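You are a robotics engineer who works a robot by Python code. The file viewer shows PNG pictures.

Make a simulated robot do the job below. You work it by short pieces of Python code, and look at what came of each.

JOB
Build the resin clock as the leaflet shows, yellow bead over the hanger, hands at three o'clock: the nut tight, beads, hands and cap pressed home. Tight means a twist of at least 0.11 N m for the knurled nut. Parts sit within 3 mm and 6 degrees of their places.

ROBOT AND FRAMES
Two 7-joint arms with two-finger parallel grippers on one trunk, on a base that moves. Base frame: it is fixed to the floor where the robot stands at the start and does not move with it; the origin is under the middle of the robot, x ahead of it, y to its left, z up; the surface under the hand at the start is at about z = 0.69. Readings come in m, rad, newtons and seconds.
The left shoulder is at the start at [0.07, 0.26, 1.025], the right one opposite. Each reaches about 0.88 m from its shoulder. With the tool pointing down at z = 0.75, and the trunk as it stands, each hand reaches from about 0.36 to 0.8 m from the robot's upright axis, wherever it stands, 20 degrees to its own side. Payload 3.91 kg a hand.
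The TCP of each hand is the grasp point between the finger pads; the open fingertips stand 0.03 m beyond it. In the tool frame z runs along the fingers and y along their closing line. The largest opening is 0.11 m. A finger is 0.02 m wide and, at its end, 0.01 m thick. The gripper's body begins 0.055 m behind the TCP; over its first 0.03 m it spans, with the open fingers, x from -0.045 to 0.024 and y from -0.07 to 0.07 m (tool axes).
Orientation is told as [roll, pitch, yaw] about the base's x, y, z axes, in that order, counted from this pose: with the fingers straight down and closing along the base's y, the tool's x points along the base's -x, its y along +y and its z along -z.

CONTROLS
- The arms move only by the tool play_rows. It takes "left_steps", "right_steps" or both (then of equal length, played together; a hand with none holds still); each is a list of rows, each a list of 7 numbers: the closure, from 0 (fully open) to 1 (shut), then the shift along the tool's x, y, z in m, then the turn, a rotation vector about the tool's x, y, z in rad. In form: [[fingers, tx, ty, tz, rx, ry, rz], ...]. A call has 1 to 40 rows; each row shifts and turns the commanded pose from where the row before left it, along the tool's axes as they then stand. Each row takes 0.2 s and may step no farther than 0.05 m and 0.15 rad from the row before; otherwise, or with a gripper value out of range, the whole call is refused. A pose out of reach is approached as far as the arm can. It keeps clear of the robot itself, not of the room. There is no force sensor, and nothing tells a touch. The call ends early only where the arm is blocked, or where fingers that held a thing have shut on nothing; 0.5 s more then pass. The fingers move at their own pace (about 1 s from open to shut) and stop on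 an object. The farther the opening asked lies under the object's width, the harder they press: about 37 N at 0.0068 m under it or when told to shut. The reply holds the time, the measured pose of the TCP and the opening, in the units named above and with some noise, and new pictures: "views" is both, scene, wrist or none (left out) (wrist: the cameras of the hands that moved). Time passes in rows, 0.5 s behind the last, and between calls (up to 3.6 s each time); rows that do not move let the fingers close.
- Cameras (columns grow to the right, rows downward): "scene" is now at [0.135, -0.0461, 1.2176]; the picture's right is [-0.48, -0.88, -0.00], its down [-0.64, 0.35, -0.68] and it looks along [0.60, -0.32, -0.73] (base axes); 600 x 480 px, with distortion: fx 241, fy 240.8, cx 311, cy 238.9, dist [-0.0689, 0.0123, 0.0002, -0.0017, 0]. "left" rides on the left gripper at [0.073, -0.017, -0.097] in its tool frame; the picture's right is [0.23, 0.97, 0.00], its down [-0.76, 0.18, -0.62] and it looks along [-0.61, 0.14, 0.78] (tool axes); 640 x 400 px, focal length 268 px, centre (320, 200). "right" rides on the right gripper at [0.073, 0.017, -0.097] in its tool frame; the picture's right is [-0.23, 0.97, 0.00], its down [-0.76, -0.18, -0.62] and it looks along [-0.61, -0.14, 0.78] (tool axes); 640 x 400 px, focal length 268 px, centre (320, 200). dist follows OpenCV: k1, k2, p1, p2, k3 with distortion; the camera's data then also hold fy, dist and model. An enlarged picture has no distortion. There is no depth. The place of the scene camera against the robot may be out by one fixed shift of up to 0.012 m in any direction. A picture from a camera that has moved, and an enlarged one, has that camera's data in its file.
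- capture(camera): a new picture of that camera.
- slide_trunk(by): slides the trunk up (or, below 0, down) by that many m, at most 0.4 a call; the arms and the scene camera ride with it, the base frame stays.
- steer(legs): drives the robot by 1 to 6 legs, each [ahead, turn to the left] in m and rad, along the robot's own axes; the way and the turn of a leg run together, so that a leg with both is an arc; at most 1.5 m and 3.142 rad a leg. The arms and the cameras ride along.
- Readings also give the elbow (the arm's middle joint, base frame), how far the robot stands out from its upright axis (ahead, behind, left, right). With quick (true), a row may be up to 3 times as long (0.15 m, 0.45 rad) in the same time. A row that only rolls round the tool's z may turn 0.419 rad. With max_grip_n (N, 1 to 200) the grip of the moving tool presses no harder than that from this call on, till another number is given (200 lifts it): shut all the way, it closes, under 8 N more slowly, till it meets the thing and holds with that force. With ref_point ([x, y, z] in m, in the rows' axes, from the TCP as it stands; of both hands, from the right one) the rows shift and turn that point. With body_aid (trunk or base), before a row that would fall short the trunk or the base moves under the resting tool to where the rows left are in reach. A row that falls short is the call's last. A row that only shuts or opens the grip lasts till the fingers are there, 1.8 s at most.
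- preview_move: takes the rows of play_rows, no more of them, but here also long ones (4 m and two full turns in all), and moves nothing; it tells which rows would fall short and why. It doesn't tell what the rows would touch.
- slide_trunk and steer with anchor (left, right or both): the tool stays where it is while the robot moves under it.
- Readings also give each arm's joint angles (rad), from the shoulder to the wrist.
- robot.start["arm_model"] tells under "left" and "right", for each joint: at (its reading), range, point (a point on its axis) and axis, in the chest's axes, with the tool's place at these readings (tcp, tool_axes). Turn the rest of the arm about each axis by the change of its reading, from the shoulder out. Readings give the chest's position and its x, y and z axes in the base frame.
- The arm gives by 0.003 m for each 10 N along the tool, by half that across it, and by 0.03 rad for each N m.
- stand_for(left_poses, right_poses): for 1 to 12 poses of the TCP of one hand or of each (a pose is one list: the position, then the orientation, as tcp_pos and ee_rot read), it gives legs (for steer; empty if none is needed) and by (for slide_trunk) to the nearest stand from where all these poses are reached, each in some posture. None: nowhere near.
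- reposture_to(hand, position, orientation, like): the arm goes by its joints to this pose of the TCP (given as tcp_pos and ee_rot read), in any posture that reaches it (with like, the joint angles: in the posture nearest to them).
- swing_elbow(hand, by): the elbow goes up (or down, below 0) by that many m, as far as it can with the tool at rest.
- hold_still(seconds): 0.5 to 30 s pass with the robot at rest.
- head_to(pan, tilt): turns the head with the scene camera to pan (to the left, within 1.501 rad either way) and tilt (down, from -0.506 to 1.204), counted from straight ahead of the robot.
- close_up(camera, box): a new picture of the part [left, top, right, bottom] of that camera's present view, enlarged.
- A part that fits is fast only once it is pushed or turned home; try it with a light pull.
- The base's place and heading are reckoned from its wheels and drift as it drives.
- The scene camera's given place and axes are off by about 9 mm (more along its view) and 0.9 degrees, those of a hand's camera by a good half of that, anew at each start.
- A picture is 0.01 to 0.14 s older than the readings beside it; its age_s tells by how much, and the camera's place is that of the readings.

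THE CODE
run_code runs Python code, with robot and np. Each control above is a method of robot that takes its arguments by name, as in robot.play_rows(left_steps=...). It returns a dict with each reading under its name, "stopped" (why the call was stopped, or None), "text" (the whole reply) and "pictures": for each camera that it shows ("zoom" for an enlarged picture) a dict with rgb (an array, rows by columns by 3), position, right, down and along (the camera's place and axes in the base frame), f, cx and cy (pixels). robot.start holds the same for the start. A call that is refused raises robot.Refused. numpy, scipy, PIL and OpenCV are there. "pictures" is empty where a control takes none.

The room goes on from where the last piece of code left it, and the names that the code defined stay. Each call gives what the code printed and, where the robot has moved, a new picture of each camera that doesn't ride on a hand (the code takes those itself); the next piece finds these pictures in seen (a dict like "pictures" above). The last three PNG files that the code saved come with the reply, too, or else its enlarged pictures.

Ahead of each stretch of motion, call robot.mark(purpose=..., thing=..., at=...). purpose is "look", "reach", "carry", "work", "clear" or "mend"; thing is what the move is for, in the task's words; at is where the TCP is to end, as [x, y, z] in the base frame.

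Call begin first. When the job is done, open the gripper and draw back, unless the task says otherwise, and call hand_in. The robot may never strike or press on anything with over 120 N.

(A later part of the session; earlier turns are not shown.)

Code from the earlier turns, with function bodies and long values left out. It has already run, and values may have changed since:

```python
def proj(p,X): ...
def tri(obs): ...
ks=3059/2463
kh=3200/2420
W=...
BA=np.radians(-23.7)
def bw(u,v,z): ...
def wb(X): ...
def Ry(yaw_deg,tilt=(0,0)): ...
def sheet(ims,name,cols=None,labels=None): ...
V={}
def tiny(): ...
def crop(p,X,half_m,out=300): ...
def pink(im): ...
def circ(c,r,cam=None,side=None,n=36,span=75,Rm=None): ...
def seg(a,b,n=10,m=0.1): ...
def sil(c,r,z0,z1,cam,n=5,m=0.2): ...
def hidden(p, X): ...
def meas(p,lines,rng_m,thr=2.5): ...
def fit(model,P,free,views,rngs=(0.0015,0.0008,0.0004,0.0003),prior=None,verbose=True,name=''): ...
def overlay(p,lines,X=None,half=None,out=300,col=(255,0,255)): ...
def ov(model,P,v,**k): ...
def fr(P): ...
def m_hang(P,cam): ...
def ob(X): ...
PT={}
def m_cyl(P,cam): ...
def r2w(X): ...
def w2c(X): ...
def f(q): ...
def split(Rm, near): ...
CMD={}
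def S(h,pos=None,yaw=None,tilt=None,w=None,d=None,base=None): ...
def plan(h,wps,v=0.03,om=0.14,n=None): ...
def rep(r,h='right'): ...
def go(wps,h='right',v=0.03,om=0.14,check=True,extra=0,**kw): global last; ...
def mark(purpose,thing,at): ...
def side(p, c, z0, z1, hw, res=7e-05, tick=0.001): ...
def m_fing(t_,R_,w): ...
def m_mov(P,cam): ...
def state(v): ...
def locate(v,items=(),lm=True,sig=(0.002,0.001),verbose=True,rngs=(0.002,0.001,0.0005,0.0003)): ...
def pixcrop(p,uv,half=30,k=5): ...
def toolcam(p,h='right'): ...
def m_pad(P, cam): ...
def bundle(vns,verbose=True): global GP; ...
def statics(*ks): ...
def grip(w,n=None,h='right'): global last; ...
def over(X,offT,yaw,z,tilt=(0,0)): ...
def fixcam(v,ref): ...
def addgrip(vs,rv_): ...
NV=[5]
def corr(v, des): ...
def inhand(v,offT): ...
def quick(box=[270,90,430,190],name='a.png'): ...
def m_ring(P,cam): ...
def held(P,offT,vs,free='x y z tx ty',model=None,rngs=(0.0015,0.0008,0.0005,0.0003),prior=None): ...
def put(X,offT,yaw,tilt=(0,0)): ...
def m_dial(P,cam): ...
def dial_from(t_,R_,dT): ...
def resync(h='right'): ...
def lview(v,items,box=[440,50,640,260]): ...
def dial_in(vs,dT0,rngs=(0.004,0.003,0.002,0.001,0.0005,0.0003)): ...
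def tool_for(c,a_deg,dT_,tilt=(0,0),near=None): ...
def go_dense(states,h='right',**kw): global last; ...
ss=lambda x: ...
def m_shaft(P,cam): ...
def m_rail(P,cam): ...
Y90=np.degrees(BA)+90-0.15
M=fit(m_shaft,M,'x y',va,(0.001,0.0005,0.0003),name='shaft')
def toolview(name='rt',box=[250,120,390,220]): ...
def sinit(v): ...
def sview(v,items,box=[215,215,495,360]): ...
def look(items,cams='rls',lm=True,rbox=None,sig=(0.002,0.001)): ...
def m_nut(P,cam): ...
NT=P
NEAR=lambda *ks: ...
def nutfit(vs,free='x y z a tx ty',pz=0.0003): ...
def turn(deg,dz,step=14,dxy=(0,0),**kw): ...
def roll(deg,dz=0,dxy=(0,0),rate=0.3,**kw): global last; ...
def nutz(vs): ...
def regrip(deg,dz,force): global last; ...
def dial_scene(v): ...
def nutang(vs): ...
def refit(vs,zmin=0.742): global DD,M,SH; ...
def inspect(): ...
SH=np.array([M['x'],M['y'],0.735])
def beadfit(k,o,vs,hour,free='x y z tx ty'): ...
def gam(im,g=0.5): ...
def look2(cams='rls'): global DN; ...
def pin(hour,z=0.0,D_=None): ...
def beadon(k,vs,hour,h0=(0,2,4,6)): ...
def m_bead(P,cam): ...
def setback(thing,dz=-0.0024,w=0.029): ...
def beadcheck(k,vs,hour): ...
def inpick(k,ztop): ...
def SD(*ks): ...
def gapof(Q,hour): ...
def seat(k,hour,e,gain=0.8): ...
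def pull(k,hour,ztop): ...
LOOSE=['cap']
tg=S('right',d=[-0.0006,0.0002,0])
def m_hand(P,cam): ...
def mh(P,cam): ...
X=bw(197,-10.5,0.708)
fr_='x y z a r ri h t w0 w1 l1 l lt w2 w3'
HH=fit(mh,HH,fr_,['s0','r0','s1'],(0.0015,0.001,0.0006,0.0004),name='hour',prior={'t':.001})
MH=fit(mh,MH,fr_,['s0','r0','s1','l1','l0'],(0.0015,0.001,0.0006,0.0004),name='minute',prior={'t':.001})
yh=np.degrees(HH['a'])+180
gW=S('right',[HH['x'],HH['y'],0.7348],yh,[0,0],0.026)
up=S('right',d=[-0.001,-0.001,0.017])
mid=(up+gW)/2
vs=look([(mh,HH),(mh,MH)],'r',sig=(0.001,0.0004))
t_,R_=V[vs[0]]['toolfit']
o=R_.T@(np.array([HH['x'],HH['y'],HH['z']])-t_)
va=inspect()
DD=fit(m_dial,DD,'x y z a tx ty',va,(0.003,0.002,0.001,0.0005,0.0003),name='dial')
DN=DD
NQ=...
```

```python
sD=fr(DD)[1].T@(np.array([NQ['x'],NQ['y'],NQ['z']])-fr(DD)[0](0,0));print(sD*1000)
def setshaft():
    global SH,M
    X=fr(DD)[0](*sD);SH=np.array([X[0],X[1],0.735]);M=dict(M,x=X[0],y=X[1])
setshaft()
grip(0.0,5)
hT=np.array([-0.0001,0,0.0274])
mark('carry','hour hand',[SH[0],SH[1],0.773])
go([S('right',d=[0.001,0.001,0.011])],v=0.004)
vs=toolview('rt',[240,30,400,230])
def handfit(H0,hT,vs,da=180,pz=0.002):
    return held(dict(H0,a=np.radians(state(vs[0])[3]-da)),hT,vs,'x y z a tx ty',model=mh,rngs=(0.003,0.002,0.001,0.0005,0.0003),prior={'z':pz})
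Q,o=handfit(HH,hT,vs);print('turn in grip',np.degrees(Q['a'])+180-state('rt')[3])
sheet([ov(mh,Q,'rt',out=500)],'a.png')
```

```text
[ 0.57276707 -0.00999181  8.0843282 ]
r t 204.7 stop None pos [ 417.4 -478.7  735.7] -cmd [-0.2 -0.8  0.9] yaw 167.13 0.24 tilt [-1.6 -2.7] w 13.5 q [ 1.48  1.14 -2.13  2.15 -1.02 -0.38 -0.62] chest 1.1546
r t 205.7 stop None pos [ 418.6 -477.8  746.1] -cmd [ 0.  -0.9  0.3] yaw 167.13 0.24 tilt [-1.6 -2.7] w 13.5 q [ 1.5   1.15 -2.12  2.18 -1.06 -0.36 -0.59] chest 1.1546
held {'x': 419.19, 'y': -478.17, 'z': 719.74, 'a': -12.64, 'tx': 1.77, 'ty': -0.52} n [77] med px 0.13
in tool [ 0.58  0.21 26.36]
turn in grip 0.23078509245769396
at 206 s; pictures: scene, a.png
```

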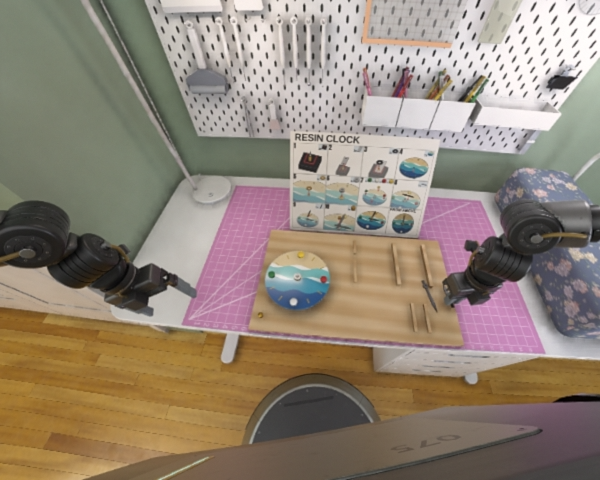

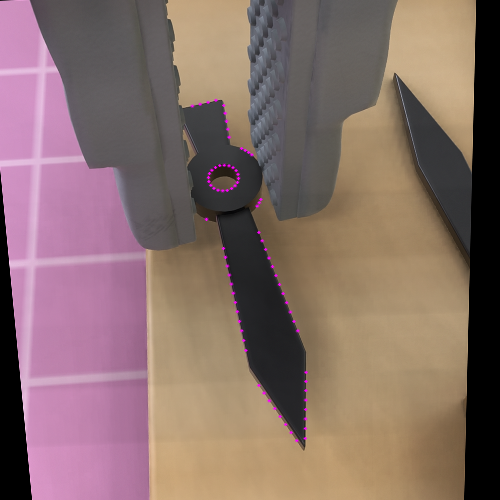

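```python
hT=np.array([0.0002,0.0001,0.027]);Y3=np.degrees(DD['a'])+90-0.2
tg=put([SH[0],SH[1],0.7640],hT,Y3)-np.array([-0.0003,-0.0002,0.0018,0,0,0,0])
up=S('right',d=[0.006,0.012,0.014],yaw=CMD['right'][3]-4);mid=(up+tg)/2;mid[2]=0.792
go([up,mid,S('right',d=[-0.005,-0.01,0.005],base=tg,yaw=Y3+2),S('right',d=[0,0,0.002],base=tg),tg],v=[0.01,0.036,0.034,0.006,0.002])
def SD(*ks): return [(m_dial,DD),(m_shaft,M)]+NEAR(*LOOSE)+[(m_bead,dict(PT[k],**dict(zip('xyz',pin(h,0.0079))))) for k,h in (('green',9),('white',6),('red',3),('yellow',0))]
M['zmin']=0.742
def handlook(H0,hT,cams='rl',da=180,zc=0.018):
    vs=look(SD(),cams)
    for v in vs: V[v]['rgb']=gam(V[v]['rgb'],0.65)
    Q,o=handfit(H0,hT,vs,da);b=fr(Q)[0](0,0,-0.004);e=b-SH
    print('hub bottom off axis',(e[:2]*1000).round(2),'z',round(b[2]*1000,2),'angle to 12',round((np.degrees(Q['a']-DD['a'])+180)%360-180,2),'err',((state(vs[0])-CMD['right'])[:3]*1000).round(2))
    sheet([overlay(v,mh(Q,V[v]['position'])+m_shaft(M,V[v]['position']),X=SH+[0,0,zc],half=0.018,out=450) for v in vs],'a.png');return vs,Q,o,b
vs,Q,o,b=handlook(HH,hT)
```

```text
r t 210.0 stop None pos [ 610.6 -113.3  790.9] -cmd [-0.9 -1.9  1.7] yaw 65.2 0.14 tilt [-2.7 -1. ] w 13.5 q [ 1.54  0.01 -1.9   1.64 -1.25 -0.05  1.88] chest 1.156
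r72 lm 17 edges 376 off reading [-0.15  0.94  0.46  2.86 -2.22 -0.67] med px 0.36 ('TCP', array([ 610.45, -112.36,  791.36,   65.16,    0.2 ,   -3.2 ]))
l72 lm 8 edges 333 off reading [ 0.83 -0.64  0.03 -0.5   0.19 -1.19] med px 0.33 
held {'x': 610.28, 'y': -112.58, 'z': 764.36, 'a': -114.53, 'tx': -0.22, 'ty': -1.63} n [75, 52] med px 0.27
in tool [ 0.3   0.14 27.  ]
hub bottom off axis [-0.66 -0.81] z 760.36 angle to 12 -89.8 err [-1.08 -0.92  2.16]
at 210 s; pictures: scene, a.png
```

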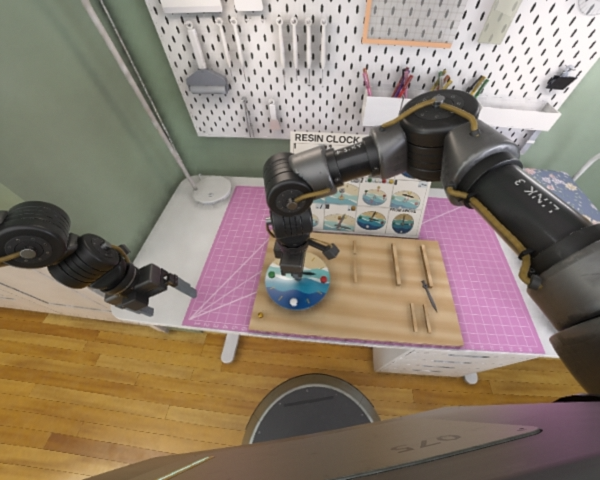

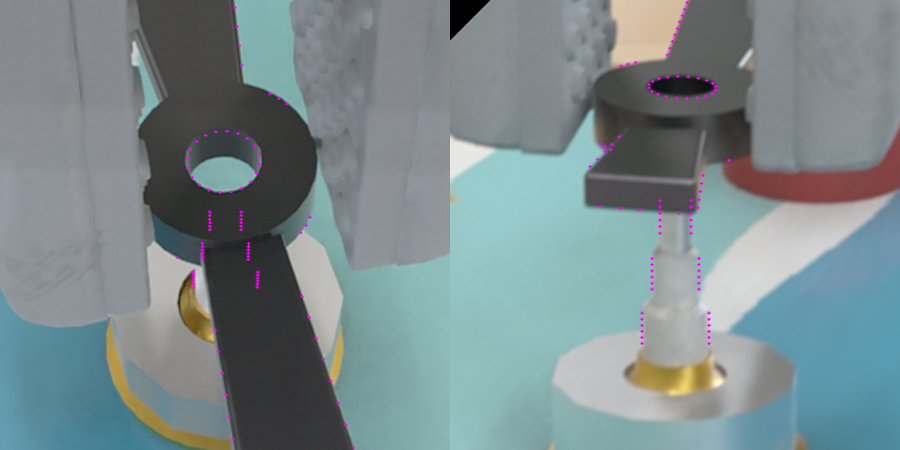

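```python
def nudge(Q,b,z,gain=0.75,tilt_gain=0.9,dyaw=0):
    # new command that puts the hub's bottom on the axis at height z, turning about it
    c=CMD['right'];t_,R_=V[vs[0]]['toolfit'];oT=R_.T@(b-t_);bc=c[:3]+Ry(c[3],c[4:6])@oT
    bc+=[(SH[0]-b[0])*gain,(SH[1]-b[1])*gain,z-b[2]];return put(bc,oT,c[3]+dyaw,c[4:6]-tilt_gain*np.array([Q['tx'],Q['ty']]))
hT=o;tg=nudge(Q,b,0.7482)
go([S('right',d=[0,0,0.009],base=tg),S('right',d=[0,0,0.003],base=tg),tg],v=[0.002,0.0025,0.0015])
vs,Q,o,b=handlook(dict(HH,hole=0),hT,zc=0.013)
```

```text
r t 211.9 stop None pos [ 611.3 -111.1  778.6] -cmd [-1.5 -0.2  1.6] yaw 65.2 0.13 tilt [ 3.9 18. ] w 13.5 q [ 1.52  0.01 -1.91  1.61 -1.23 -0.04  1.85] chest 1.156
r73 lm 10 edges 387 off reading [ 0.2  -0.72  0.24  2.75 -1.94 -0.25] med px 0.4 ('TCP', array([ 611.5 , -111.82,  778.84,   65.19,    6.67,   16.08]))
l73 lm 8 edges 285 off reading [ 0.7  -0.44 -0.16 -1.08  0.   -0.96] med px 0.29 
held {'x': 610.82, 'y': -111.84, 'z': 751.69, 'a': -114.49, 'tx': -0.02, 'ty': -0.48} n [56, 33] med px 0.27
in tool [ 0.29  0.14 27.15]
hub bottom off axis [-0.2  -0.06] z 747.69 angle to 12 -89.76 err [-1.32 -0.87  1.82]
at 212 s; pictures: scene, a.png
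```

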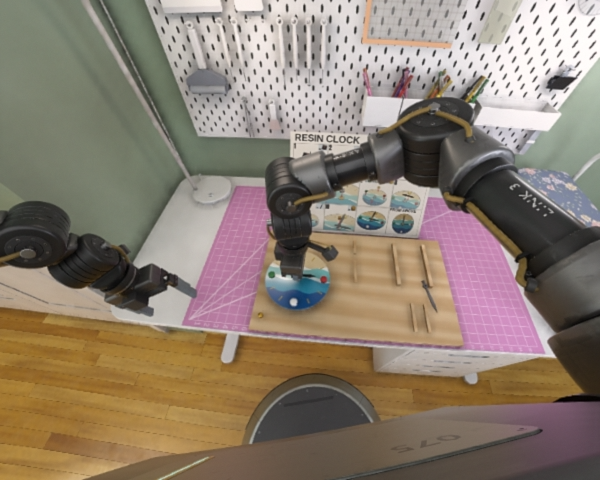

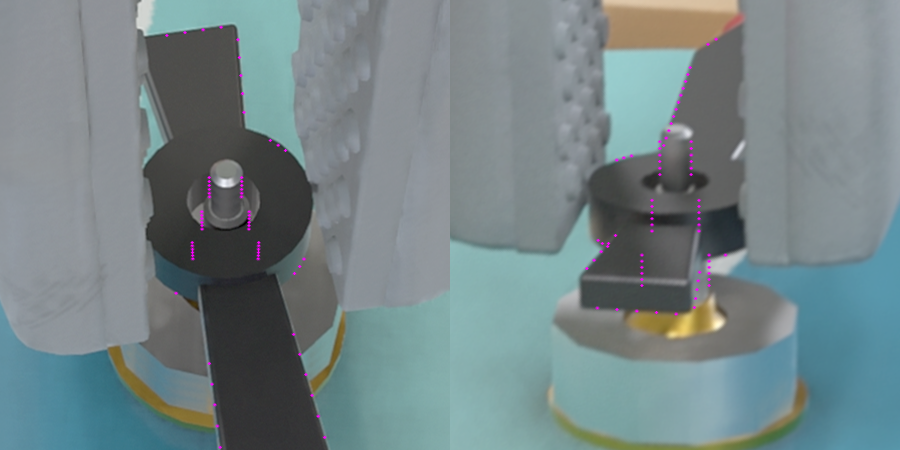

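```python
go([S('right',d=[0.0001,0,-0.006])],v=0.0012)
vs,Q,o,b=handlook(dict(HH,hole=0),hT,zc=0.01)
```

```text
r t 213.4 stop None pos [ 611.3 -110.8  773.2] -cmd [-1.6  0.1  2.2] yaw 65.2 0.13 tilt [ 2.1 18.9] w 13.5 q [ 1.51  0.   -1.92  1.59 -1.23 -0.05  1.84] chest 1.1561
r74 lm 9 edges 395 off reading [ 0.4  -0.81  0.6   4.17 -3.47 -0.14] med px 0.45 ('TCP', array([ 611.7 , -111.61,  773.8 ,   65.19,    6.27,   15.39]))
l74 lm 8 edges 286 off reading [ 0.71 -0.42 -0.02 -0.88 -0.5  -0.81] med px 0.26 
held {'x': 611.16, 'y': -111.76, 'z': 746.44, 'a': -114.45, 'tx': 0.24, 'ty': 0.09} n [56, 30] med px 0.18
in tool [ 0.35 -0.03 27.37]
hub bottom off axis [0.11 0.03] z 742.44 angle to 12 -89.72 err [-1.21 -0.67  2.78]
at 213 s; pictures: scene, a.png
```

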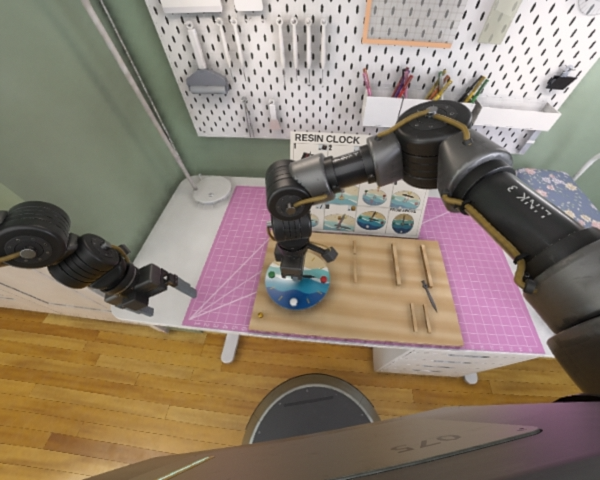

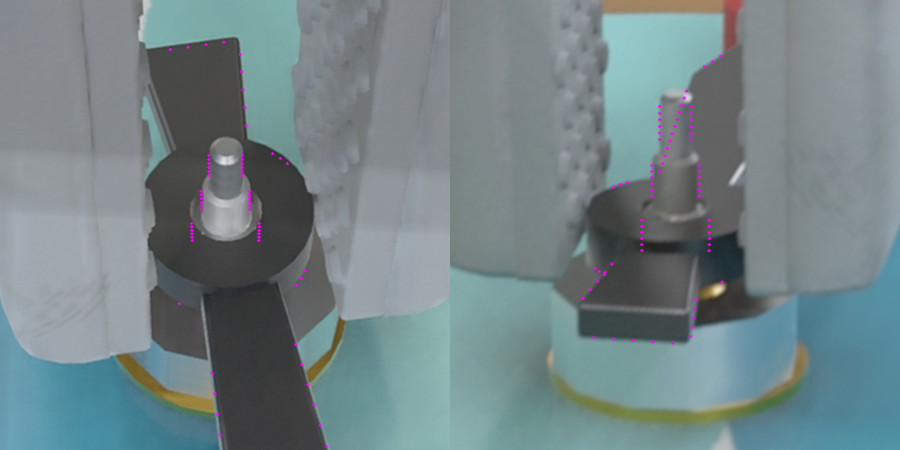

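```python
tg=S('right',d=[0,0,-0.0045]);mark('work','hour hand',tg)
grip(0.0,15)
go([tg],v=0.0015)
vs,Q,o,b=handlook(dict(HH,hole=0),hT,zc=0.01)
```

```text
r t 214.1 stop None pos [ 611.4 -110.8  772.8] -cmd [-1.5  0.1  1.8] yaw 65.2 0.13 tilt [ 4.2 23.4] w 13.1 q [ 1.51  0.   -1.92  1.59 -1.23 -0.05  1.83] chest 1.156
r t 214.9 stop None pos [ 611.5 -110.7  772.7] -cmd [-1.4  0.2  6.2] yaw 65.26 0.19 tilt [ 2.  21.1] w 13.1 q [ 1.51  0.   -1.92  1.58 -1.23 -0.05  1.83] chest 1.1565
r75 lm 9 edges 376 off reading [ 0.13 -1.22  0.41  3.3  -2.67  1.05] med px 0.43 ('TCP', array([ 611.63, -111.92,  773.11,   65.32,    5.3 ,   18.43]))
l75 lm 8 edges 286 off reading [-0.45 -0.83 -0.75 -2.55 -2.15  0.51] med px 0.37 
held {'x': 610.98, 'y': -112.09, 'z': 746.12, 'a': -114.49, 'tx': -0.08, 'ty': -0.35} n [54, 28] med px 0.15
in tool [ 0.35  0.01 27.  ]
hub bottom off axis [-0.05 -0.31] z 742.12 angle to 12 -89.76 err [-1.29 -0.97  6.59]
at 215 s; pictures: scene, a.png
```

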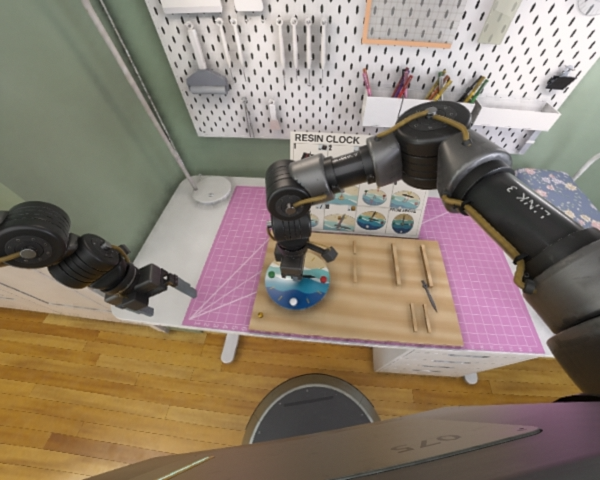

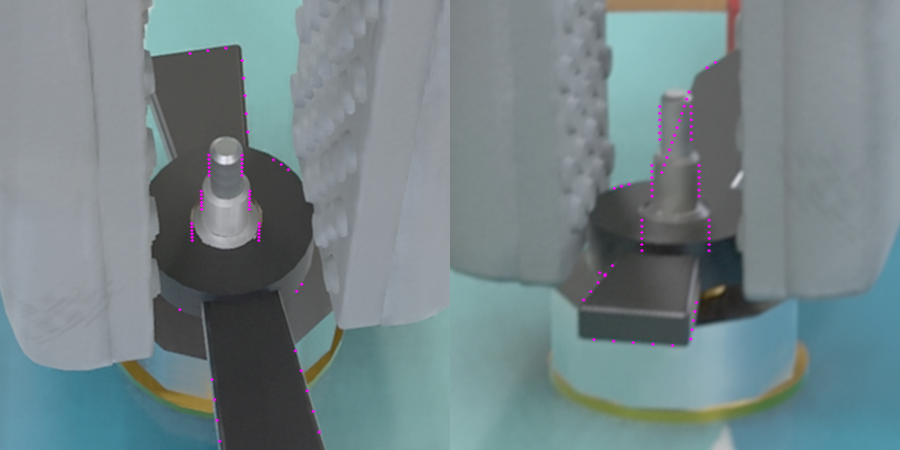

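```python
def pullhand(H0,hT,zt,da=180,cams='rls'):
    global DN
    tg=S('right');tg[2]=zt
    go([tg],v=0.0025,max_grip_n=2)
    vs=look(NEAR(*LOOSE),cams,sig=(0.001,0.0008))
    DN=fit(m_dial,DD,'x y z a tx ty',vs,(0.003,0.002,0.001,0.0006,0.0003),name='dial')
    for v in vs: V[v]['rgb']=gam(V[v]['rgb'],0.65)
    X=fr(DN)[0](sD[0],sD[1],H0['z']-DD['z'])
    Q=fit(mh,dict(H0,x=X[0],y=X[1],z=X[2]),'x y z a tx ty',vs,(0.002,0.001,0.0005,0.0003),name='hand');t_,R_=V[vs[0]]['toolfit']
    print('hub top on dial',(fr(DN)[1].T@(fr(Q)[0](0,0)-fr(DN)[0](0,0))*1000).round(2),'was',round((H0['z']-DD['z'])*1000,2),'in tool',(R_.T@(fr(Q)[0](0,0)-t_)*1000).round(2))
    sheet([overlay(v,mh(Q,V[v]['position']),X=SH+[0,0,0.012],half=0.018,out=400) for v in vs],'a.png');return vs,Q
HQ=Q;vs,Q=pullhand(HQ,hT,0.7735)
```

```text
r t 216.0 stop None pos [ 611.6 -112.2  774.7] -cmd [-1.3 -1.3  1.2] yaw 65.26 0.19 tilt [ 2.  21.1] w 13.4 q [ 1.51  0.   -1.91  1.59 -1.23 -0.05  1.84] chest 1.1554
r76 lm 9 edges 53 off reading [ 0.22  0.87 -0.83 -0.64 -0.44 -3.67] med px 0.39 ('TCP', array([ 611.82, -111.33,  773.87,   65.05,    1.45,   20.65]))
l76 lm 8 edges 52 off reading [ 0.53 -1.44  1.76  2.57 -0.98 -0.71] med px 0.24 
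s76 lm 107 edges 53 off reading [ 0.44  0.02 -0.38  0.08  0.34 -0.09] med px 0.12 
dial {'x': 610.59, 'y': -111.34, 'z': 732.9, 'a': -24.74, 'tx': 0.81, 'ty': 1.07} n [114, 126, 139] med px 0.5
hand {'x': 611.02, 'y': -111.65, 'z': 747.1, 'a': -114.71, 'tx': -0.17, 'ty': -0.77} n [56, 26, 34] med px 0.38
hub top on dial [ 0.19 -0.03 14.21] was 13.98 in tool [ 0.43  0.08 26.77]
at 216 s; pictures: scene, a.png
```

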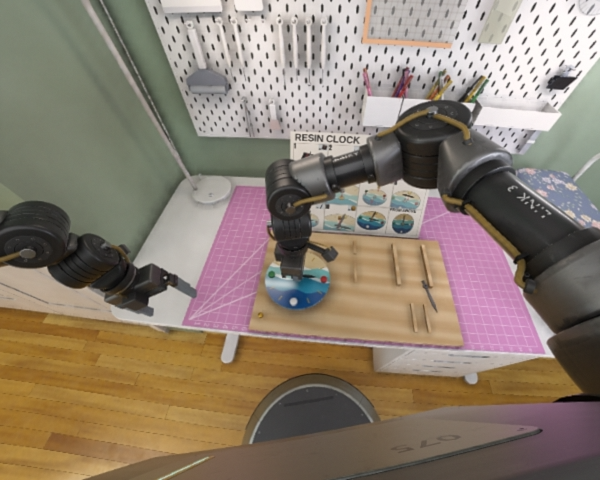

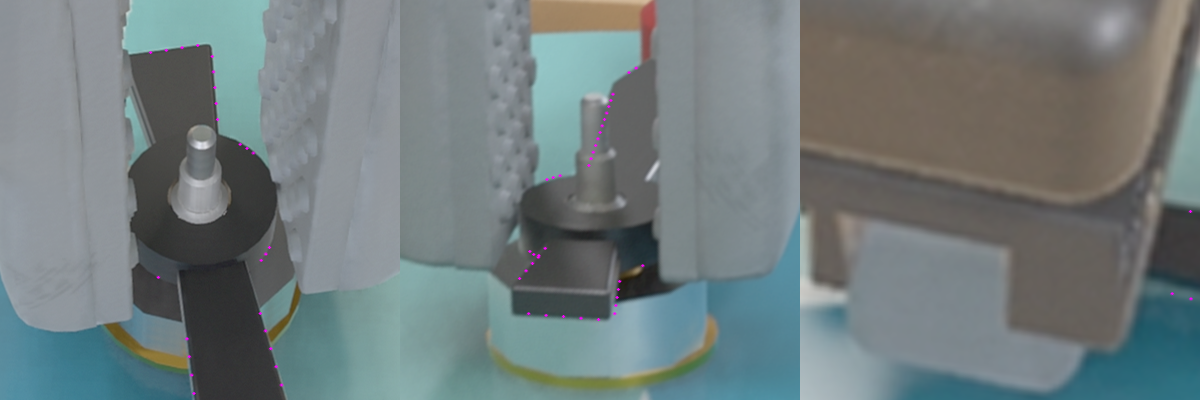

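```python
setback('hour hand',-0.0016,0.023)
YM=Y90+5;gM=S('right',np.array([MH['x'],MH['y'],0.7379])-Ry(YM)@[0.0042,0,0],YM,[0,0],0.023)
hv=S('right',d=[0.0005,0.0004,0.0125],base=gM)
mark('reach','minute hand',gM)
up=S('right',d=[0,-0.001,0.019]);mid=(up+hv)/2;mid[2]=0.79
go([up,mid,S('right',d=[0.003,0.008,0.01],base=hv),hv],v=[0.008,0.038,0.034,0.004])
vs=look([(mh,MH)],'r',sig=(0.001,0.0004));t_,R_=V[vs[0]]['toolfit'];o=R_.T@(np.array([MH['x'],MH['y'],MH['z']])-t_);print('hub in tool',o*1000,(state(vs[0])-gM)[:3]*1000)
va=inspect();DD=fit(m_dial,DD,'x y z a tx ty',va,(0.003,0.002,0.001,0.0005,0.0003),name='dial');DN=DD;setshaft()
def handcheck(H0,va,name):
    X=fr(DD)[0](sD[0],sD[1],0);Q=fit(mh,dict(H0,x=X[0],y=X[1],hole=0),'x y z a tx ty',va,(0.002,0.001,0.0005,0.0003),name=name)
    print(name,'hub top on dial',(fr(DD)[1].T@(fr(Q)[0](0,0)-X)*1000).round(2),'angle to 12',round((np.degrees(Q['a']-DD['a'])+180)%360-180,2));return Q
HQ=handcheck(HQ,va,'hour')
sheet([gam(crop(V[vs[0]],[MH['x'],MH['y'],.712],0.035,450),.8),gam(side(va[1],SH,0.727,0.7585,0.018),.7)],'a.png')
```

```text
r t 217.2 stop None pos [ 612.4 -111.   773.5] -cmd [-0.5 -0.1  1.6] yaw 65.26 0.19 tilt [ 2.  21.1] w 22.7 q [ 1.52 -0.   -1.93  1.6  -1.21 -0.04  1.85] chest 1.1549
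r t 220.8 stop None pos [ 482.6 -440.4  752.7] -cmd [ 0.1 -0.9  2.3] yaw 71.51 0.36 tilt [ 2.8 -1. ] w 22.7 q [ 1.53  0.95 -2.09  2.08 -1.08 -0.28  1.21] chest 1.1543
r77 lm 1 edges 83 off reading [-1.47  0.95 -1.55  0.02  0.18 -0.82] med px 0.29 ('TCP', array([ 481.13, -439.45,  751.15,   71.46,    2.87,   -0.77]))
hub in tool [ 4.44856445 -0.91929199 42.28082849] [-0.84666963  0.41397764 13.24741614]
s77 lm 92 edges 52 off reading [ 0.47 -0.12 -0.36  0.28  0.3  -0.07] med px 0.14 
l77 lm 18 edges 53 off reading [ 0.49 -1.    1.05 -0.3  -1.2  -0.84] med px 0.28 
dial {'x': 609.95, 'y': -111.3, 'z': 732.04, 'a': -24.67, 'tx': 0.04, 'ty': -0.18} n [203, 147] med px 0.23
hour {'x': 610.46, 'y': -111.51, 'z': 746.14, 'a': -114.58, 'tx': -0.16, 'ty': -0.12} n [87, 80] med px 0.39
hour hub top on dial [ 0.01  0.05 14.1 ] angle to 12 -89.91
at 221 s; pictures: scene, a.png
```

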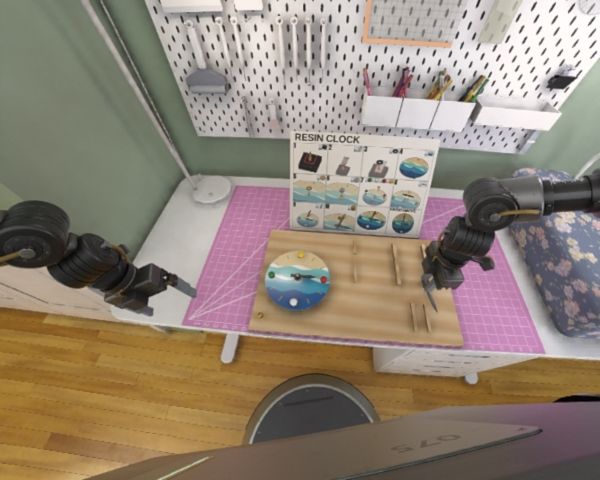

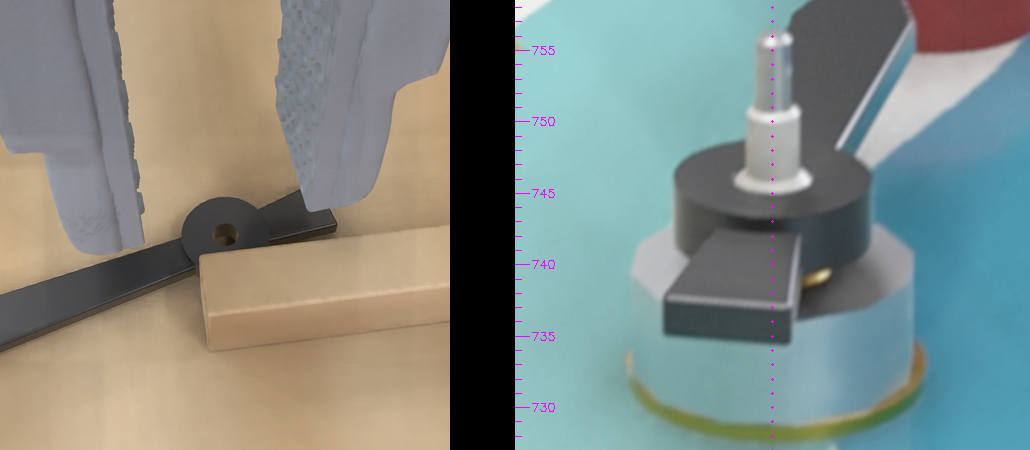

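```python
tg=S('right',d=[0.0008,-0.0001,-0.0133])
go([S('right',d=[0.0008,-0.0001,-0.002]),S('right',d=[0,0,0.002],base=tg),tg],v=[0.002,0.003,0.0012])
vs=look([(mh,MH)],'r',lm=False,sig=(0.001,0.0004));t_,R_=V[vs[0]]['toolfit'];o=R_.T@(np.array([MH['x'],MH['y'],MH['z']])-t_);print('hub in tool',o*1000,(state(vs[0])-gM)[:3]*1000)
va=inspect()
sheet([gam(ov(mh,MH,vs[0],X=[MH['x'],MH['y'],.709],half=0.025,out=450),.8),gam(side(va[1],[MH['x'],MH['y']],0.698,0.7295,0.025),.7)],'a.png')
```

```text
r t 222.1 stop None pos [ 482.7 -441.2  738.9] -cmd [-0.6 -1.6  1.8] yaw 71.51 0.36 tilt [ 2.8 -1. ] w 22.7 q [ 1.5   0.94 -2.1   2.05 -1.05 -0.3   1.18] chest 1.1543
r78 lm 0 edges 75 off reading [-0.91  1.27 -0.34  0.01  0.09 -0.64] med px 0.24 ('TCP', array([ 481.79, -439.93,  738.56,   71.47,    2.85,   -0.87]))
hub in tool [ 4.16650645 -0.13756989 29.69726079] [-0.18899218 -0.06531747  0.66298523]
s78 lm 91 edges 52 off reading [ 0.43 -0.11 -0.37  0.22  0.3  -0.12] med px 0.14 
l78 lm 18 edges 51 off reading [ 0.62 -0.95  0.94 -0.69 -0.26 -0.79] med px 0.28
at 222 s; pictures: scene, a.png
```

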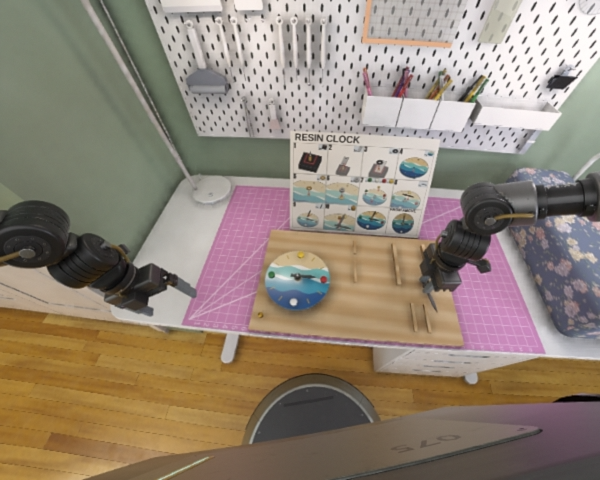

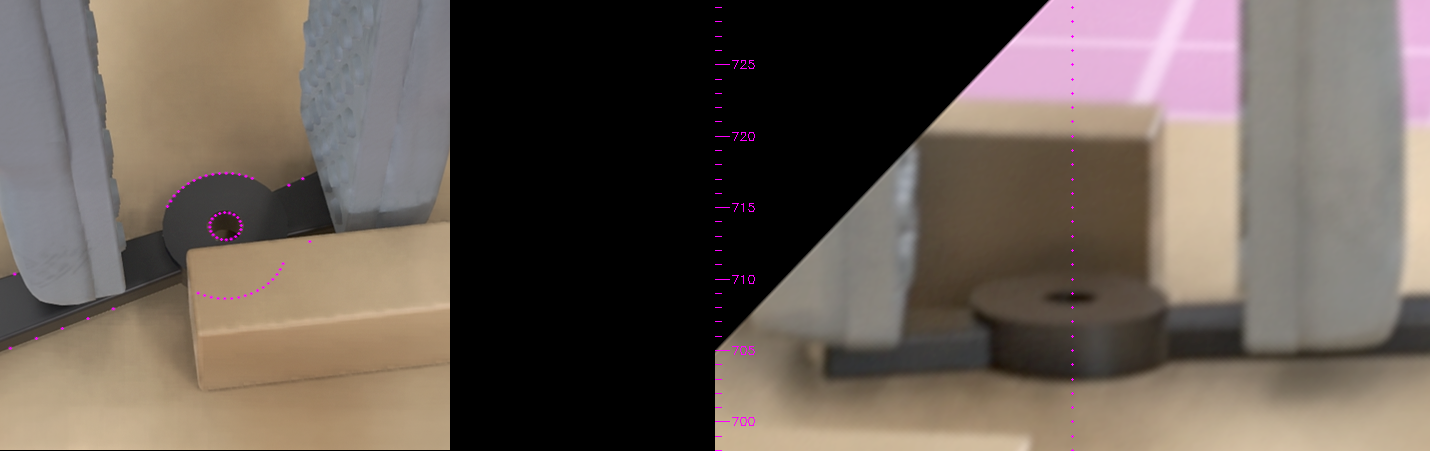

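```python
go([S('right',d=[0,0,-0.0011])],v=0.0006)
vs=look([(mh,MH)],'r',lm=False,sig=(0.001,0.0004));t_,R_=V[vs[0]]['toolfit'];o=R_.T@(np.array([MH['x'],MH['y'],MH['z']])-t_);print('hub in tool',o*1000)
if o[2]<0.0293: grip(0.0,5)
vs=toolview('rt',[130,60,420,230]);V['r%d'%NV[0]]['grip']=V['rt']['grip']
va=inspect()
Q,o2=handfit(MH,o,vs,da=-99.1,pz=0.0002)
sheet([gam(ov(mh,Q,'rt',X=[MH['x'],MH['y'],.709],half=0.025,out=450),.8),gam(side(va[1],[MH['x'],MH['y']],0.698,0.7295,0.022),.7)],'a.png')
```

```text
r t 222.8 stop None pos [ 482.8 -441.2  738.7] -cmd [-0.5 -1.6  2.7] yaw 71.51 0.36 tilt [ 2.8 -1. ] w 22.7 q [ 1.5   0.94 -2.1   2.05 -1.05 -0.3   1.18] chest 1.1543
r79 lm 0 edges 73 off reading [-1.5   1.39 -0.85  0.01  0.09 -0.59] med px 0.19 ('TCP', array([ 481.3 , -439.81,  737.85,   71.47,    2.86,   -0.86]))
hub in tool [ 4.11965871 -0.64353873 28.98556417]
r t 224.4 stop None pos [ 483.1 -441.1  738.7] -cmd [-0.2 -1.5  2.7] yaw 71.51 0.36 tilt [ 2.8 -1. ] w 12.7 q [ 1.5   0.94 -2.1   2.05 -1.05 -0.3   1.18] chest 1.1543
s79 lm 91 edges 53 off reading [ 0.39 -0.08 -0.38  0.19  0.27 -0.06] med px 0.15 
l79 lm 15 edges 53 off reading [ 0.68 -0.88  0.79 -0.9  -0.16 -0.95] med px 0.31 
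held {'x': 481.08, 'y': -445.45, 'z': 709.64, 'a': 186.72, 'tx': 67.01, 'ty': -6.95} n [41] med px 0.2
in tool [ 4.85  0.53 29.04]
at 224 s; pictures: scene, a.png
```

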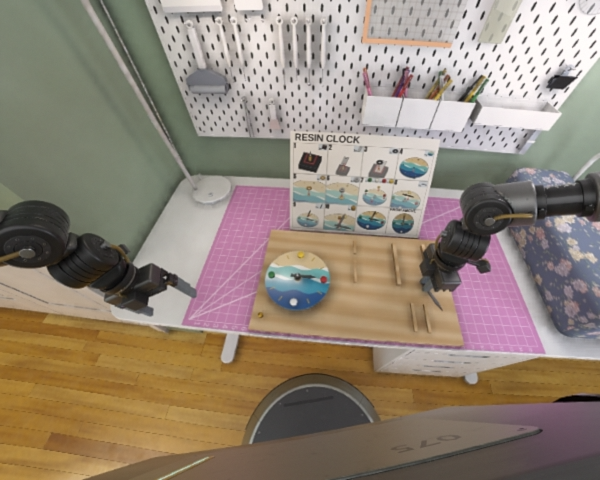

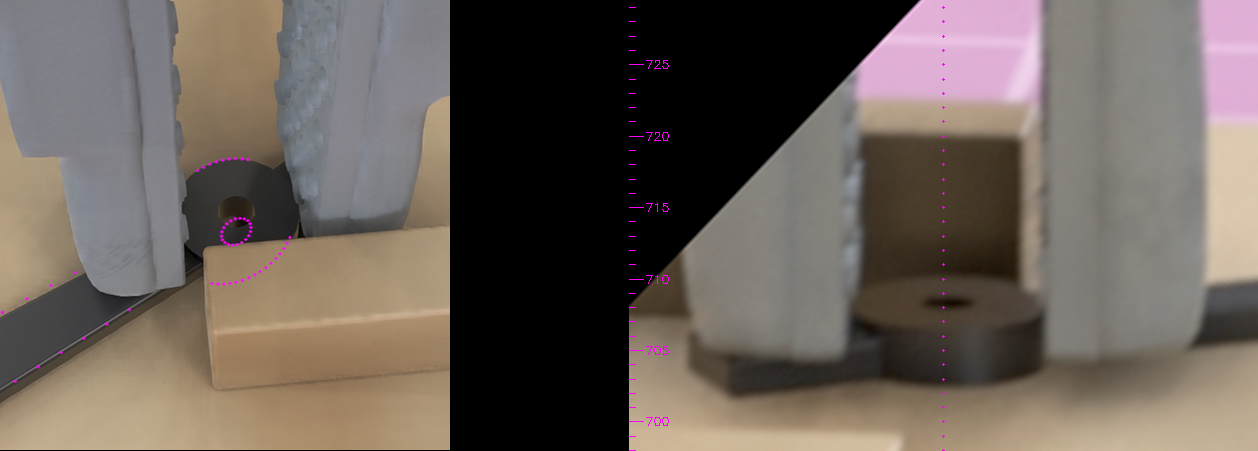

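```python
def score(model,Q,vs):
    sc=0
    for v in vs:
        p=V[v];L=model(Q,p['position']);u,n,ok=meas(p,L,0.0003);sc+=np.sum(ok&(abs(((proj(p,np.concatenate(L))-u)*n).sum(1))<0.7))
    return sc
def search(H0,oT,vs,das):
    best=None;X=inhand(vs[0],oT)
    for da in das:
        Q=fit(mh,dict(H0,x=X[0],y=X[1],z=X[2],a=np.radians(state(vs[0])[3]+da),tx=0,ty=0),'x y a',vs,(0.003,0.002,0.001,0.0005),verbose=False)
        Q=fit(mh,Q,'x y z a tx ty',vs,(0.001,0.0005,0.0003),prior={'z':0.0002,'tx':0.02,'ty':0.02},verbose=False);sc=score(mh,Q,vs)
        if best is None or sc>best[0]: best=(sc,Q)
    Q=best[1];t_,R_=V[vs[0]]['toolfit'];o=R_.T@(fr(Q)[0](0,0)-t_);da=np.degrees(Q['a'])-state(vs[0])[3];print('score',best[0],'in tool',(o*1000).round(2),'angle in grip',round(da,2),'tilt',np.degrees([Q['tx'],Q['ty']]).round(2));return Q,o,da
Q,mT,da=search(MH,np.array([0.003,0,0.029]),['rt'],(104,108,112,116,120))
mark('carry','minute hand',[SH[0],SH[1],0.78])
go([S('right',d=[0.0003,0.0012,0.009])],v=0.003)
vs=toolview('rt',[130,60,420,230]);Q,mT,da=search(MH,mT,vs,(da-3,da,da+3))
sheet([gam(ov(mh,Q,'rt',out=600),.8)],'a.png')
```

```text
score 38 in tool [ 2.08 -0.13 28.9 ] angle in grip 114.03 tilt [-3.64  2.35]
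r t 225.5 stop None pos [ 482.7 -440.1  745.6] -cmd [-0.9 -1.7  0.6] yaw 71.51 0.36 tilt [ 2.8 -1. ] w 12.7 q [ 1.51  0.94 -2.09  2.07 -1.07 -0.29  1.2 ] chest 1.1543
score 47 in tool [ 2.54  0.01 29.01] angle in grip 112.29 tilt [ 2.88 -0.05]
at 226 s; pictures: scene, a.png
```

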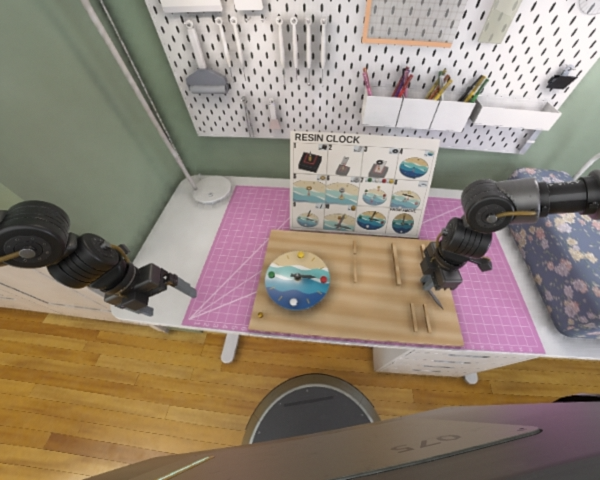

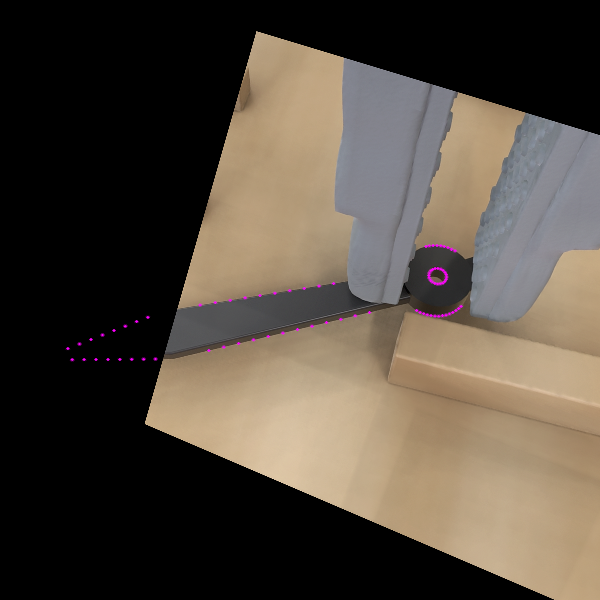

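```python
vs=toolview('rt',[250,20,520,220]);V['r%d'%NV[0]]['grip']=V['rt']['grip'];va=inspect()
Q=fit(mh,Q,'x y z a tx ty',vs,(0.002,0.001,0.0005,0.0003),prior={'z':0.0002},name='right');Qs=fit(mh,Q,'x y z a tx ty',va,(0.003,0.002,0.001,0.0005,0.0003),name='left+scene',prior={'tx':0.02})
da=np.degrees(Q['a'])-state('rt')[3];tiny()
if abs(Qs['ty'])<0.07 and Qs['z']>0.713:
    Y12=np.degrees(DD['a'])+360-da;print(Y12)
    tg=put([SH[0],SH[1],0.7640],mT,Y12)-np.array([-0.0003,-0.0002,0.0018,0,0,0,0])
    up=S('right',d=[0.001,0.004,0.02]);mid=(up+tg)/2;mid[2]=0.795
    go([up,mid,S('right',d=[-0.004,-0.01,0.005],base=tg,yaw=Y12-3),S('right',d=[0,0,0.002],base=tg),tg],v=[0.007,0.034,0.034,0.006,0.002])
    M['zmin']=0.7465
    vs,Q,o,b=handlook(MH,mT,'rls',da=-da)
```

```text
s79 lm 92 edges 52 off reading [ 0.44 -0.18 -0.36  0.35  0.28 -0.08] med px 0.13 
l79 lm 18 edges 53 off reading [ 0.62 -0.97  1.05 -0.05 -0.2  -0.84] med px 0.24 
right {'x': 481.88, 'y': -442.36, 'z': 716.56, 'a': 183.93, 'tx': 2.58, 'ty': 0.08} n [75] med px 0.24
left+scene {'x': 481.26, 'y': -440.51, 'z': 717.37, 'a': 184.21, 'tx': -15.15, 'ty': -2.12} n [27, 62] med px 0.35
222.90018408815854
r t 232.2 stop None pos [ 609.6 -113.7  791.6] -cmd [ 0.7 -0.6  0.4] yaw 223.06 0.16 tilt [-0.7 -0.7] w 12.7 q [ 1.64 -0.02 -2.04  1.69 -1.09  0.02 -0.81] chest 1.1522
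r80 lm 3 edges 399 off reading [-1.85 -0.06  0.55  0.42 -1.24 -0.26] med px 0.36 ('TCP', array([ 607.75, -113.76,  792.15,  223.05,   -0.31,   -1.92]))
l80 lm 8 edges 314 off reading [ 0.6  -0.85  1.15 -0.05 -0.3  -0.72] med px 0.28 
s80 lm 104 edges 329 off reading [ 0.02 -0.16 -0.47  0.13 -0.19  0.03] med px 0.15 
held {'x': 609.52, 'y': -112.08, 'z': 762.93, 'a': 335.53, 'tx': -2.27, 'ty': 0.66} n [77, 38, 0] med px 0.29
in tool [ 2.4  -0.06 29.22]
hub bottom off axis [-0.97 -0.69] z 758.94 angle to 12 0.2 err [-1.13 -0.68  0.93]
at 232 s; pictures: scene, t.png, a.png
```

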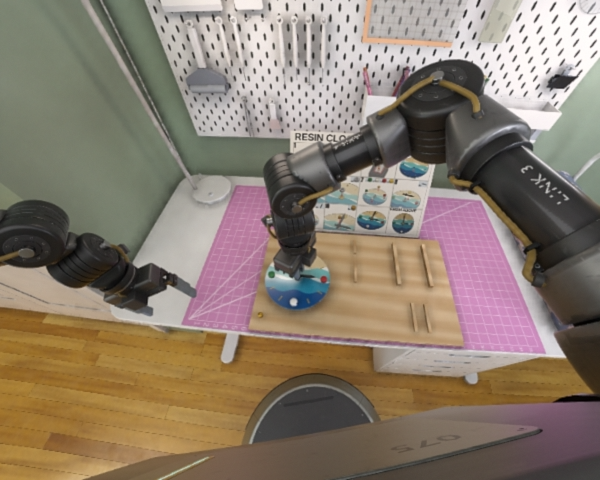

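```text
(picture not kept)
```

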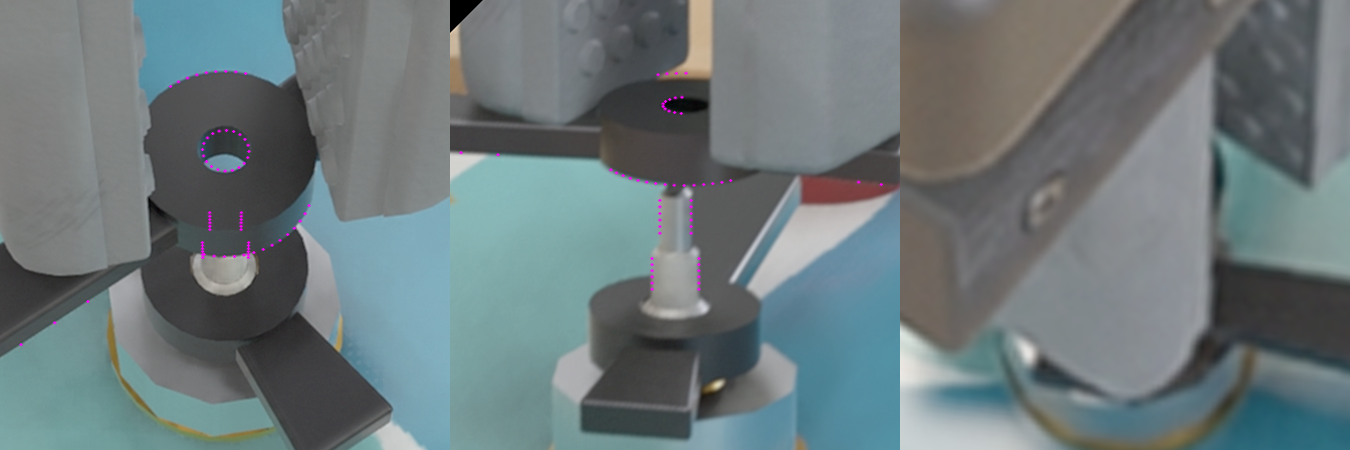

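```python
mT=o;tg=nudge(Q,b,0.7572,gain=0.9)
go([tg],v=0.0009)
vs,Q,o,b=handlook(dict(MH,ri=0.0019),mT,'rl',da=-da)
```

```text
r t 233.1 stop None pos [ 608.3 -114.5  791.8] -cmd [-1.1 -0.9  2.4] yaw 222.91 0.01 tilt [32.2 -9.7] w 12.7 q [ 1.64  0.01 -2.04  1.71 -1.07 -0.01 -0.82] chest 1.1523
r81 lm 4 edges 388 off reading [-0.41 -0.46 -0.62 -2.56 -3.35  2.1 ] med px 0.39 ('TCP', array([ 607.89, -114.96,  791.18,  223.03,   29.65,  -12.96]))
l81 lm 8 edges 311 off reading [ 0.78 -1.02  1.15  0.22  0.07 -1.01] med px 0.29 
held {'x': 609.91, 'y': -112.48, 'z': 761.96, 'a': 335.56, 'tx': 0.28, 'ty': -0.45} n [80, 41] med px 0.26
in tool [ 2.3  -0.06 29.3 ]
hub bottom off axis [-0.5  -0.91] z 757.96 angle to 12 0.23 err [-1.52 -1.32  1.79]
at 233 s; pictures: scene, a.png
```

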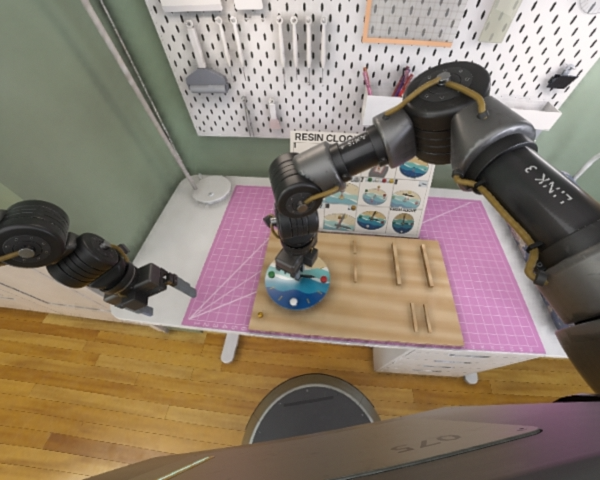

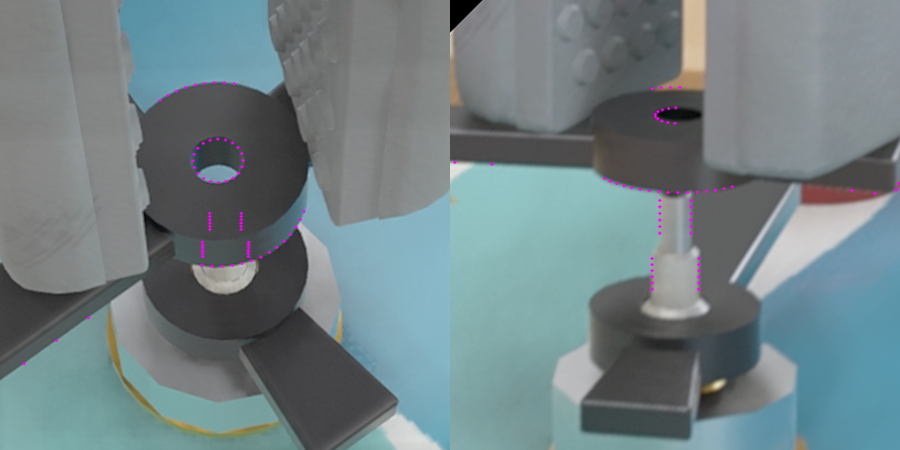

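```python
mT=o;tg=nudge(Q,b,0.7570,gain=0.85,tilt_gain=0)
go([tg],v=0.0007)
vs,Q,o,b=handlook(dict(MH,ri=0.0019),mT,'rl',da=-da)
```

```text
r t 233.8 stop None pos [ 609.8 -112.1  790.1] -cmd [-0.   0.8  1.7] yaw 222.96 0.06 tilt [ 33.6 -11.1] w 12.7 q [ 1.63  0.   -2.04  1.7  -1.06 -0.01 -0.82] chest 1.1523
r82 lm 5 edges 388 off reading [-1.04 -1.52 -0.18  0.4  -2.82  0.46] med px 0.39 ('TCP', array([ 608.76, -113.62,  789.92,  222.99,   33.97,  -13.9 ]))
l82 lm 8 edges 295 off reading [ 0.54 -0.89  1.1  -0.26 -0.4  -0.71] med px 0.25 
held {'x': 610.85, 'y': -110.97, 'z': 760.86, 'a': 335.53, 'tx': 0.73, 'ty': -0.62} n [81, 41] med px 0.26
in tool [ 2.37 -0.06 29.16]
hub bottom off axis [0.45 0.63] z 756.86 angle to 12 0.2 err [-1.07 -0.76  1.49]
at 234 s; pictures: scene, a.png
```

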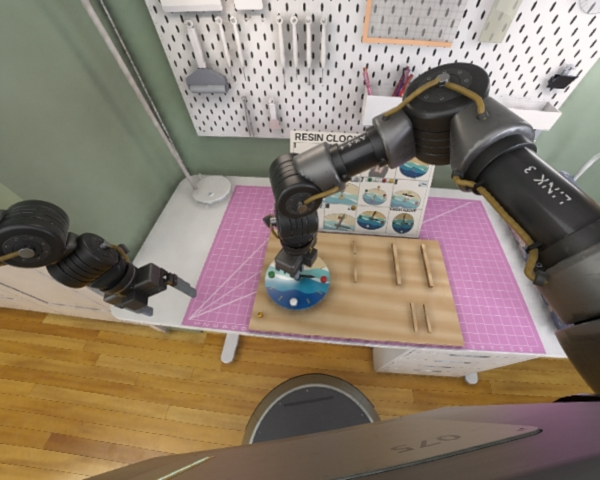

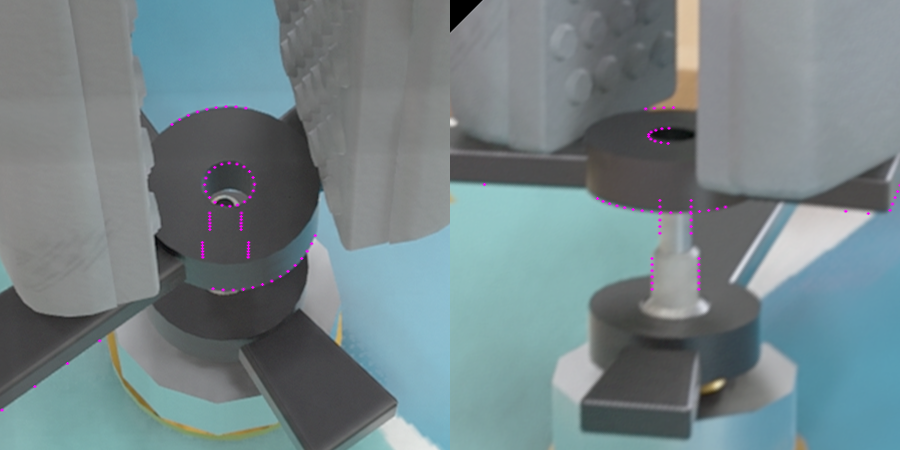

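```python
go([S('right',d=[-0.0003,-0.0004,-0.0008]),S('right',d=[-0.0003,-0.0004,-0.0046])],v=[0.0008,0.0012])
vs,Q,o,b=handlook(dict(MH,hole=0),mT,'rl',da=-da)
```

```text
r t 235.1 stop None pos [ 608.9 -112.9  784.7] -cmd [-0.6  0.4  0.9] yaw 222.96 0.06 tilt [ 33.6 -11.1] w 12.7 q [ 1.62  0.   -2.04  1.7  -1.06 -0.01 -0.83] chest 1.1523
r83 lm 4 edges 398 off reading [-0.3  -1.31  0.39  0.83 -2.32  0.85] med px 0.42 ('TCP', array([ 608.6 , -114.21,  785.09,  223.01,   34.4 ,  -13.4 ]))
l83 lm 8 edges 277 off reading [ 0.61 -0.99  1.11 -0.11 -0.32 -0.81] med px 0.23 
held {'x': 610.77, 'y': -111.55, 'z': 755.97, 'a': 335.44, 'tx': -0.45, 'ty': 0.23} n [61, 32] med px 0.23
in tool [ 2.43  0.   29.22]
hub bottom off axis [ 0.31 -0.03] z 751.97 angle to 12 0.12 err [-0.93 -0.95  1.26]
at 235 s; pictures: scene, a.png
```

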